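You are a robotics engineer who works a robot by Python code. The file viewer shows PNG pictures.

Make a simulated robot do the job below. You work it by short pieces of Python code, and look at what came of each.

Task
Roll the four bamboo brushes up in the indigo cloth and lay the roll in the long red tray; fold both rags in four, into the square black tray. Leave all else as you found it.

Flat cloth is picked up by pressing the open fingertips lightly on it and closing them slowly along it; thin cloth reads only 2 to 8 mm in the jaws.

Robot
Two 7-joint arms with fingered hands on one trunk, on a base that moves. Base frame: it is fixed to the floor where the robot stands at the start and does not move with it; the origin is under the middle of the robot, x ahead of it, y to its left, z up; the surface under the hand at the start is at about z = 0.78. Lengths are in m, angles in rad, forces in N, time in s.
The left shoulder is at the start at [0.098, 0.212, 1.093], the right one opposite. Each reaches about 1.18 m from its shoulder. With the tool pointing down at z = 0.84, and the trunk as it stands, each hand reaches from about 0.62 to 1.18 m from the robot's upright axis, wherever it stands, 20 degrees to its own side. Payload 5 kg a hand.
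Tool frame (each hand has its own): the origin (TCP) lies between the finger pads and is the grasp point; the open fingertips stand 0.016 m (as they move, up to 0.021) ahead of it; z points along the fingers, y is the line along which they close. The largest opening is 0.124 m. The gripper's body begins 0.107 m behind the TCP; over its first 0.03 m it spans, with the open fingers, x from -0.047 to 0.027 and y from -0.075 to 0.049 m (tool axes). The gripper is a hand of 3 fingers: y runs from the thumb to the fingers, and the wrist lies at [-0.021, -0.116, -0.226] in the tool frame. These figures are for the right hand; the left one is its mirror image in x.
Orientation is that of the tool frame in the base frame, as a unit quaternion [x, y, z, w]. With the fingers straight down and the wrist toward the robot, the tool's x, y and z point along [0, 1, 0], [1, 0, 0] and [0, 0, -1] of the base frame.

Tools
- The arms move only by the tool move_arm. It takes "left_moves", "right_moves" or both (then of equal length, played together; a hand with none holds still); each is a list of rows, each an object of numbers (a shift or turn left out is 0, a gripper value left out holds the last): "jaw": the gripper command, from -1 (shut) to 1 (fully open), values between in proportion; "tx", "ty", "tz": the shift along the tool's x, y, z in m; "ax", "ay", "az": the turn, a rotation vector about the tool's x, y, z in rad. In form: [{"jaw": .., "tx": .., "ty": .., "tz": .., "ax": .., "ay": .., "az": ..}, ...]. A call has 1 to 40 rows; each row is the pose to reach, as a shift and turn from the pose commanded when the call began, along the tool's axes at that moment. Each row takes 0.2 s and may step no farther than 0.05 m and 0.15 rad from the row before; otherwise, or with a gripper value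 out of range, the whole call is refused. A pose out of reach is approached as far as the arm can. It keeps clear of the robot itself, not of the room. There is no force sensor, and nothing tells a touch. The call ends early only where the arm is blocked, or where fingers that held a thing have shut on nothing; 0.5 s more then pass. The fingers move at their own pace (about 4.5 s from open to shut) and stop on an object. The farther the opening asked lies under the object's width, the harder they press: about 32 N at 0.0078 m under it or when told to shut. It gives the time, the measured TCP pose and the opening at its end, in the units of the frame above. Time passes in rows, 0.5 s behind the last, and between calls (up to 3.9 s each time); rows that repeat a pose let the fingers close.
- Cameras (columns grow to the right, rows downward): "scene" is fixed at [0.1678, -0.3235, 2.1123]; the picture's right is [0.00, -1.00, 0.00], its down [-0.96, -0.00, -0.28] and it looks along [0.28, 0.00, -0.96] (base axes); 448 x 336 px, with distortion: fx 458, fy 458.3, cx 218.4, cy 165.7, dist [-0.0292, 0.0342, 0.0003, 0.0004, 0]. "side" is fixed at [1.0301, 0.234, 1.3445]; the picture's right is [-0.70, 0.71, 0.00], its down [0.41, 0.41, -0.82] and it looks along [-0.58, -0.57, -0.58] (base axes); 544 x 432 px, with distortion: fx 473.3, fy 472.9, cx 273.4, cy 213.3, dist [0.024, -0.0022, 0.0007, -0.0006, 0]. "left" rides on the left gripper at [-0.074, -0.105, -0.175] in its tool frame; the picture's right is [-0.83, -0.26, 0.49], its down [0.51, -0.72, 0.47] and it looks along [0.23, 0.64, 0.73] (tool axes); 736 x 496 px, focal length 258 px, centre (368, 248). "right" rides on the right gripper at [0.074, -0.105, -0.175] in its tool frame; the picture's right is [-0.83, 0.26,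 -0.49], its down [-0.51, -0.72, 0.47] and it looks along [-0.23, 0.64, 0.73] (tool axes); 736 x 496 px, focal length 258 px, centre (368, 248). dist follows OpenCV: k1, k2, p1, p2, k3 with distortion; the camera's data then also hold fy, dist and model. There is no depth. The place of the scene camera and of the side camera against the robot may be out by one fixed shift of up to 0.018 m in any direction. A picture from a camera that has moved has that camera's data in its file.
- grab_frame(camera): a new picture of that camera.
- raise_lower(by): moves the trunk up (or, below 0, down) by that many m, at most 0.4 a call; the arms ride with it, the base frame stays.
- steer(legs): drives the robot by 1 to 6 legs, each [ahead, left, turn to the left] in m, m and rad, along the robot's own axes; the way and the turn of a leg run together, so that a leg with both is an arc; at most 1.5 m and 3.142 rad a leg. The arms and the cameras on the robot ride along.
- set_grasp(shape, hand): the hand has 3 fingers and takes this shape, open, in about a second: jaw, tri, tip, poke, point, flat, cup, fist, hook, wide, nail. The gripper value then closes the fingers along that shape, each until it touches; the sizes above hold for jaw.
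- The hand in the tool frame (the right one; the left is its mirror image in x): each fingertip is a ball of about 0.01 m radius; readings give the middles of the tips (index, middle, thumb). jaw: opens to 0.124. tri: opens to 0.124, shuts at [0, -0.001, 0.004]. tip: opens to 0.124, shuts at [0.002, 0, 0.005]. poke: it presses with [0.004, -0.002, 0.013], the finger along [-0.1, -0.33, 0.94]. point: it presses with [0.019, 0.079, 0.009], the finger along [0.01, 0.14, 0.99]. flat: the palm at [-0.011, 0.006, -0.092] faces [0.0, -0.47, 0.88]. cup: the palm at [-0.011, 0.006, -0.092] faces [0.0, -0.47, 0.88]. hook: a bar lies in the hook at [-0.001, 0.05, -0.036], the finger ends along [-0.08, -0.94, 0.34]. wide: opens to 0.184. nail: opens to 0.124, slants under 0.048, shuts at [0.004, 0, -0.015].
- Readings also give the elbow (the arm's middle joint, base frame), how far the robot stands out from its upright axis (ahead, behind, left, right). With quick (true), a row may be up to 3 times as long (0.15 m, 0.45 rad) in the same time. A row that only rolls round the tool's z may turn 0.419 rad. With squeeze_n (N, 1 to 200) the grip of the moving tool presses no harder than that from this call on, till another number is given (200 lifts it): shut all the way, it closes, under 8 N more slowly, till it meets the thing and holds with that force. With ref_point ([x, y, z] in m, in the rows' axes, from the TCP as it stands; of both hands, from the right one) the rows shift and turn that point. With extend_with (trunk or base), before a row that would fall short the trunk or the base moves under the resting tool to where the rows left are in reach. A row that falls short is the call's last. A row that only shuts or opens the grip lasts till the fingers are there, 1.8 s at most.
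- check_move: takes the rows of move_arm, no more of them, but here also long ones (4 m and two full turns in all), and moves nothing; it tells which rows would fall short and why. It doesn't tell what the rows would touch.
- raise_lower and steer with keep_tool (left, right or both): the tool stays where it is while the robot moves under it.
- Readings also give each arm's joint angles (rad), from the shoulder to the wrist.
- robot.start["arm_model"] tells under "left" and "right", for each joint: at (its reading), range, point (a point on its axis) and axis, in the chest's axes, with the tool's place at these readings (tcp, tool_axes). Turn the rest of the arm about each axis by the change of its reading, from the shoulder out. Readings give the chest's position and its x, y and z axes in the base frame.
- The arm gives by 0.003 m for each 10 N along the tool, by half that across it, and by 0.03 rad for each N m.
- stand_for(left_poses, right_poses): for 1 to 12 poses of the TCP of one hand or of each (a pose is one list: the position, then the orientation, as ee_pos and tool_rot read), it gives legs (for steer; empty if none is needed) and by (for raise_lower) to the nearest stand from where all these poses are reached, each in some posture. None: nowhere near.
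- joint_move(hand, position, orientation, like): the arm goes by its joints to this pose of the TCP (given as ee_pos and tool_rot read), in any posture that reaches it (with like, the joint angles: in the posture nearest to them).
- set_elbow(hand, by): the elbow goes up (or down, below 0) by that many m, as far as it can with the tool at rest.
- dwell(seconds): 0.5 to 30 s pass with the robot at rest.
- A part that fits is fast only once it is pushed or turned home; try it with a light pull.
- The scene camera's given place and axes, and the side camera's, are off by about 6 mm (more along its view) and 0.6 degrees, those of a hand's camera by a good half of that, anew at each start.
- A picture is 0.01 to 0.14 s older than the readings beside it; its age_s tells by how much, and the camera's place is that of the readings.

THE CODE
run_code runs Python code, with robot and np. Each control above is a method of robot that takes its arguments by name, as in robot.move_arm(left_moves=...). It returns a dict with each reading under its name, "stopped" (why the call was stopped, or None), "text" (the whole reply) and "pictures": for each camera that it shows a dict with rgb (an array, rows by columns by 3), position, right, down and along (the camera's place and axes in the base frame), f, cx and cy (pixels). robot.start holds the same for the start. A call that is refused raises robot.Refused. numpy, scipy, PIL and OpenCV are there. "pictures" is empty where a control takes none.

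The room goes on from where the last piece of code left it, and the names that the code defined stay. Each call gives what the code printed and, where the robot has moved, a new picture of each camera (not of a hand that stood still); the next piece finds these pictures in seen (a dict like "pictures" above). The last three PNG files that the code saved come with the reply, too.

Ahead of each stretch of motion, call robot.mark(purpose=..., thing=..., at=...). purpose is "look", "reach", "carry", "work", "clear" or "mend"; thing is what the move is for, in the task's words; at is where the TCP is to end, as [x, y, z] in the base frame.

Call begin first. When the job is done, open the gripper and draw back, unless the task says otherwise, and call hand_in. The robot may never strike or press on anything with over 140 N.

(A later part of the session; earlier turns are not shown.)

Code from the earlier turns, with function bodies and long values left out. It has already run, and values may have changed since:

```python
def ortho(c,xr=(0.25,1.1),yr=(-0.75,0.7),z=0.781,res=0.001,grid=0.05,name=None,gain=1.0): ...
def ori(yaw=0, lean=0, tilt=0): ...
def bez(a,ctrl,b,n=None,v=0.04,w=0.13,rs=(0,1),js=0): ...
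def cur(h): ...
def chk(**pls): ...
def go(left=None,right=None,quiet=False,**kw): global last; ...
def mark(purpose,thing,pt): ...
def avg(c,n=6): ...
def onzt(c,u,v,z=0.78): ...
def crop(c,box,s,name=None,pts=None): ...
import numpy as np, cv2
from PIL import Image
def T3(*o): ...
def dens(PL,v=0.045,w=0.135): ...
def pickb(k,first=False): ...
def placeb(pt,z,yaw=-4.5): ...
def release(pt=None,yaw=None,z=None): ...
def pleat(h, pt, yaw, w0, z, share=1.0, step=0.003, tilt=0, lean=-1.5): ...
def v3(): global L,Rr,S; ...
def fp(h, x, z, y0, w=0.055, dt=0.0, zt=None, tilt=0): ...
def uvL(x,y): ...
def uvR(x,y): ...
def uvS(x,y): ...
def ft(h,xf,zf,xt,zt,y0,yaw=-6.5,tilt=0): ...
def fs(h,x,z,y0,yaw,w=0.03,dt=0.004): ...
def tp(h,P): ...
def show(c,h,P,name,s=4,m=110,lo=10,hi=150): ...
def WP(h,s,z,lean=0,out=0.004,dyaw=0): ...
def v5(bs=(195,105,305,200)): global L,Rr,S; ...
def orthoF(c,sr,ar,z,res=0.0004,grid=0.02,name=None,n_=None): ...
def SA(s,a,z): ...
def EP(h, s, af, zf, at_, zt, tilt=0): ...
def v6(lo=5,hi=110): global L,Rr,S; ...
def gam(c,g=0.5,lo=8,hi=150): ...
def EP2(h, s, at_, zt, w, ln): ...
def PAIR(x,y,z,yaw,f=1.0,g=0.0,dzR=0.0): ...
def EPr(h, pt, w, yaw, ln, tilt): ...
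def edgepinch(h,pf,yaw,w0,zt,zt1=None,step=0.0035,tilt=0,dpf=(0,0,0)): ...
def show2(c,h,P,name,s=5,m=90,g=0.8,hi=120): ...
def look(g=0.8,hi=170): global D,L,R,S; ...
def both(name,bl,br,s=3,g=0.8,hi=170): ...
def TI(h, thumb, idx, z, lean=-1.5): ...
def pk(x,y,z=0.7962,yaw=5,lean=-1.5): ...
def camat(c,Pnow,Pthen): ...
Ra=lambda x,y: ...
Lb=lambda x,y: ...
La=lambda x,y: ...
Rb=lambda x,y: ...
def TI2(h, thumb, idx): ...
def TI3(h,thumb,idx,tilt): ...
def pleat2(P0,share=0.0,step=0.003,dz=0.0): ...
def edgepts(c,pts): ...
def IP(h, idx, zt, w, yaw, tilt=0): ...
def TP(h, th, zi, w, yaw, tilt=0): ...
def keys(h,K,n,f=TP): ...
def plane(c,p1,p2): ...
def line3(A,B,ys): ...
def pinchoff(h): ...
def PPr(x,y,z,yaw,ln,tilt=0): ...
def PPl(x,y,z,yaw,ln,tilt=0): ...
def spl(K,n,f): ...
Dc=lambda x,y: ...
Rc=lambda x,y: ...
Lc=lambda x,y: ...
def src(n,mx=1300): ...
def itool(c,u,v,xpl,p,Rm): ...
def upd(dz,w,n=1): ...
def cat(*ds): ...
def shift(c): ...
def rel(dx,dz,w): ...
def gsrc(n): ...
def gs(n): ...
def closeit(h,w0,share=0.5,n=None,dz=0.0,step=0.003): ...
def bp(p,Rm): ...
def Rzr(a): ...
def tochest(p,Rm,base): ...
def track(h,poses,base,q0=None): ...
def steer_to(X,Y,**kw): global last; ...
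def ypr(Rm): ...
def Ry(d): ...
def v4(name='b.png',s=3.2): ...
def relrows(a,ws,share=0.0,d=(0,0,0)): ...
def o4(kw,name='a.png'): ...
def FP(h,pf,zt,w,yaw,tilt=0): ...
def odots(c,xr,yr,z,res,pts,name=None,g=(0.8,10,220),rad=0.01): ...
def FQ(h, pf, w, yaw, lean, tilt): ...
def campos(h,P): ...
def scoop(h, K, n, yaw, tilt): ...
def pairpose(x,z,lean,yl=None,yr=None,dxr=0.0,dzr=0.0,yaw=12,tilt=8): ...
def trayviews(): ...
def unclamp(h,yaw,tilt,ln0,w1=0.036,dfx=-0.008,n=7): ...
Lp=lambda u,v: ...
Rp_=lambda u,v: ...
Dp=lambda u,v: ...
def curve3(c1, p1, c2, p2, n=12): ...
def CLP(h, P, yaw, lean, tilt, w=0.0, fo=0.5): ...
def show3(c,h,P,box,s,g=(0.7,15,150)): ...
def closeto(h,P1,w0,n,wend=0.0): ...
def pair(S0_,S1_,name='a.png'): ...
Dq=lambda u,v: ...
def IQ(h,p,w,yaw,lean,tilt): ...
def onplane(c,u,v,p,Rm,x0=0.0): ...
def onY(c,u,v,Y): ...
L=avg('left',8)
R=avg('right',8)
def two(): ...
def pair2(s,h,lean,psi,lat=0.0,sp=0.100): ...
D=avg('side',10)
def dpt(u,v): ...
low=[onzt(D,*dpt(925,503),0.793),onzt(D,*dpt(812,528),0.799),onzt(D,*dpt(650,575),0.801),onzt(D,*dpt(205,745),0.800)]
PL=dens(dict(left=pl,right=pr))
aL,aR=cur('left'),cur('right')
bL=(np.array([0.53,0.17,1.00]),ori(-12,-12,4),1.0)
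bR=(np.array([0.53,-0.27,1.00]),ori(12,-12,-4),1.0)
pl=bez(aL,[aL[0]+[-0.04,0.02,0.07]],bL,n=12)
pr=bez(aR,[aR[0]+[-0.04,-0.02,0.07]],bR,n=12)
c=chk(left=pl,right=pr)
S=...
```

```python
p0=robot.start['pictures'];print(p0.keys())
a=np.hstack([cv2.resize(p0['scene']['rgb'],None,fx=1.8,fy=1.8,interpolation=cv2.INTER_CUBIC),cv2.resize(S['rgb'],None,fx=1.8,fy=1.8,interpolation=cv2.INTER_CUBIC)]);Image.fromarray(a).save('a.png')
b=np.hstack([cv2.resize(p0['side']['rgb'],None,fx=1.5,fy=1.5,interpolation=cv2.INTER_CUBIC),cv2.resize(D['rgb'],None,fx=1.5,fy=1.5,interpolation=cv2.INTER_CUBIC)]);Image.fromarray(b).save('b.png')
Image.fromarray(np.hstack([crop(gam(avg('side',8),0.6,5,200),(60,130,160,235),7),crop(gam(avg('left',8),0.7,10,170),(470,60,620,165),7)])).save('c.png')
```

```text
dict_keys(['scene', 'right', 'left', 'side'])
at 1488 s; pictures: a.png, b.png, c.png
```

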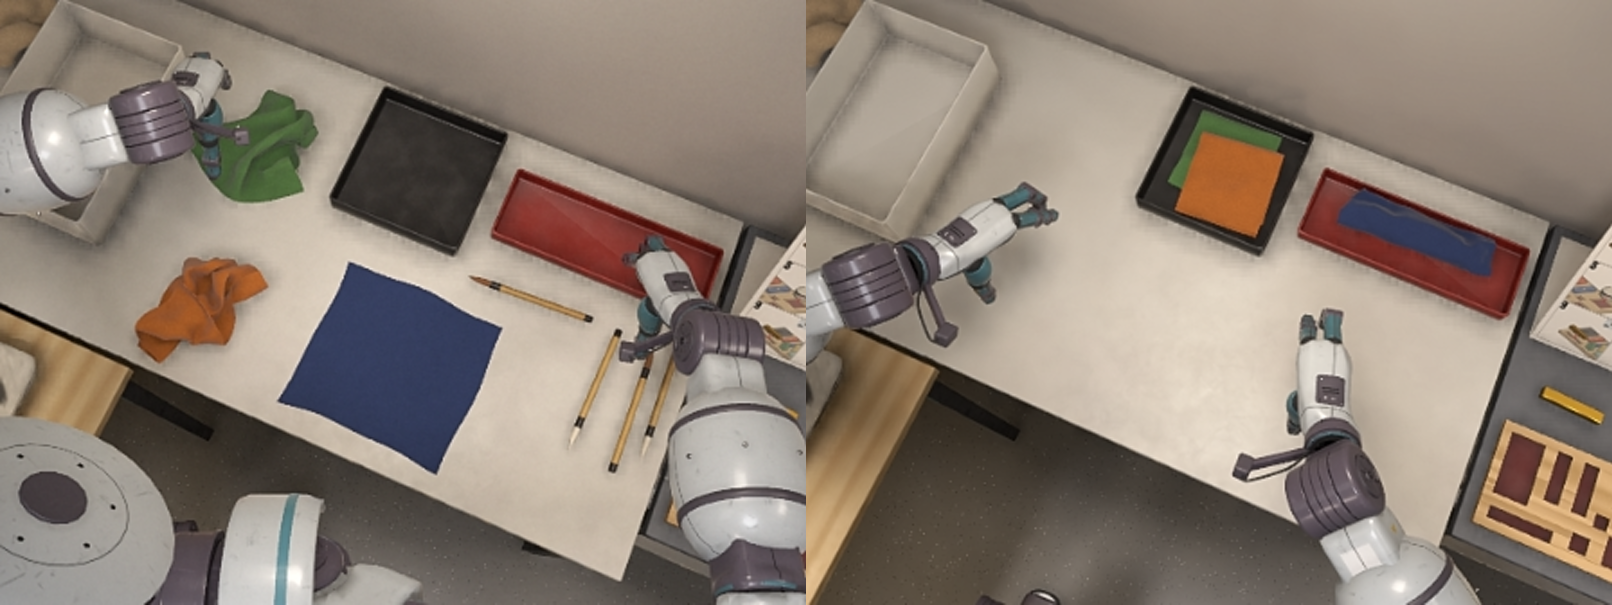

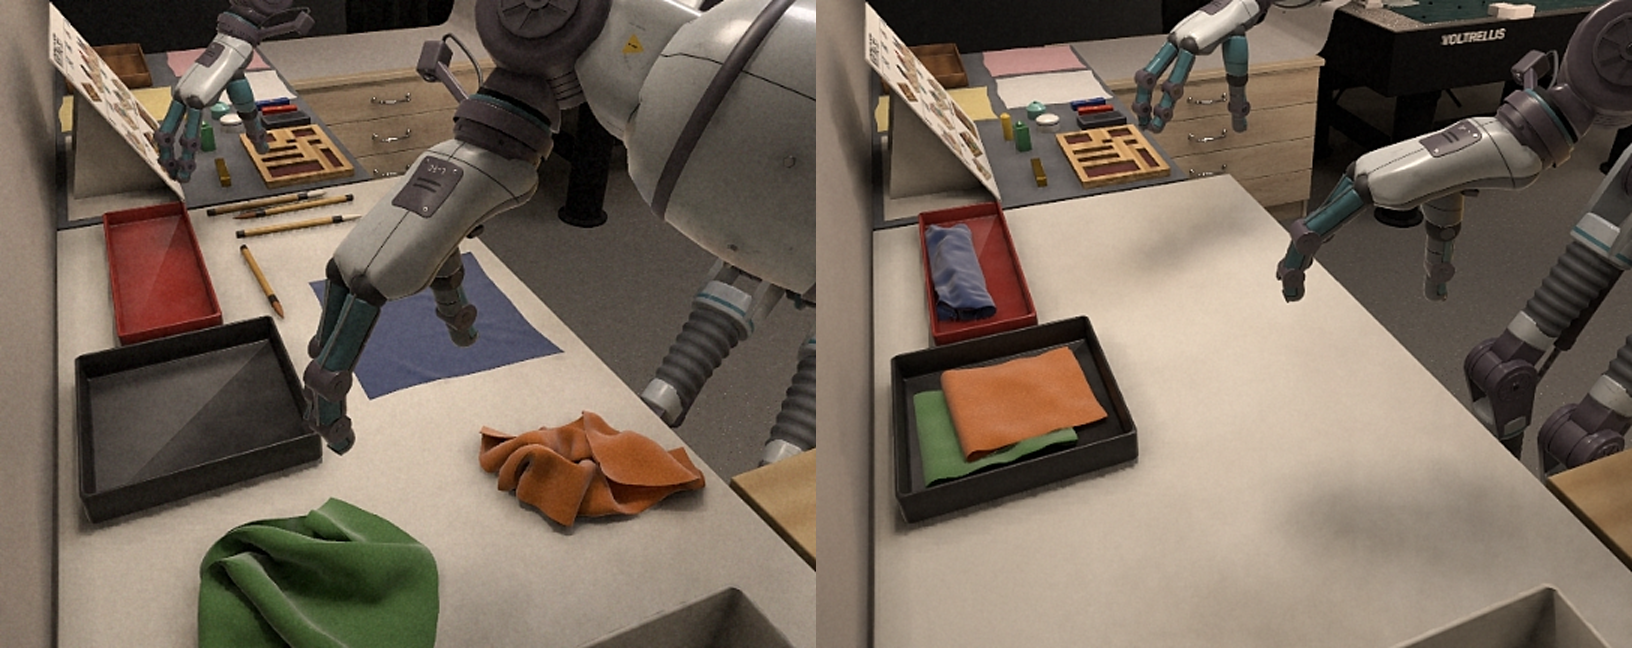

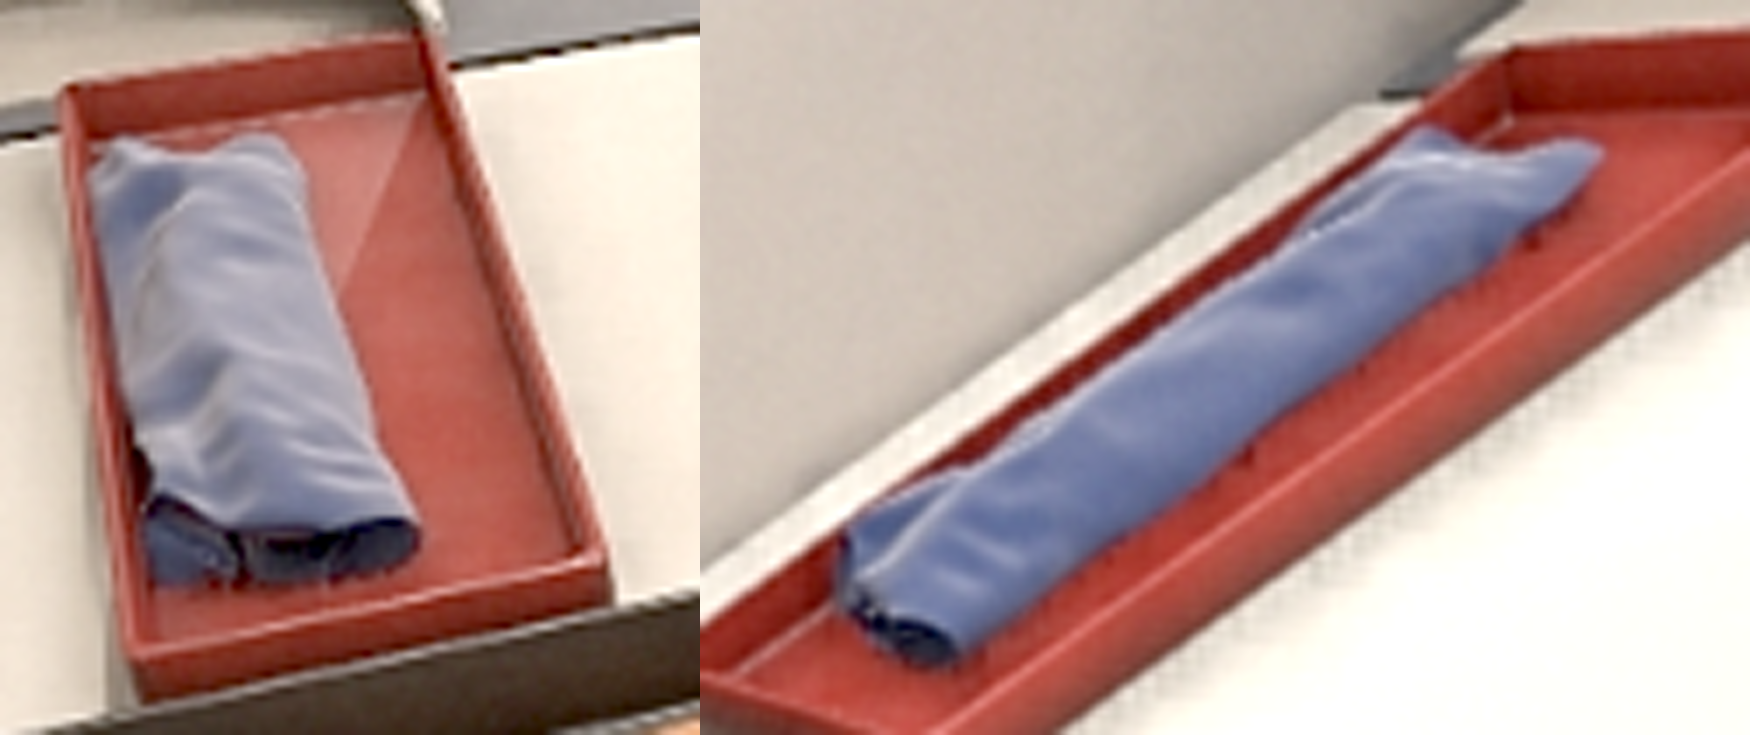

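Request:
hand_in()

```text
Handed in.
```

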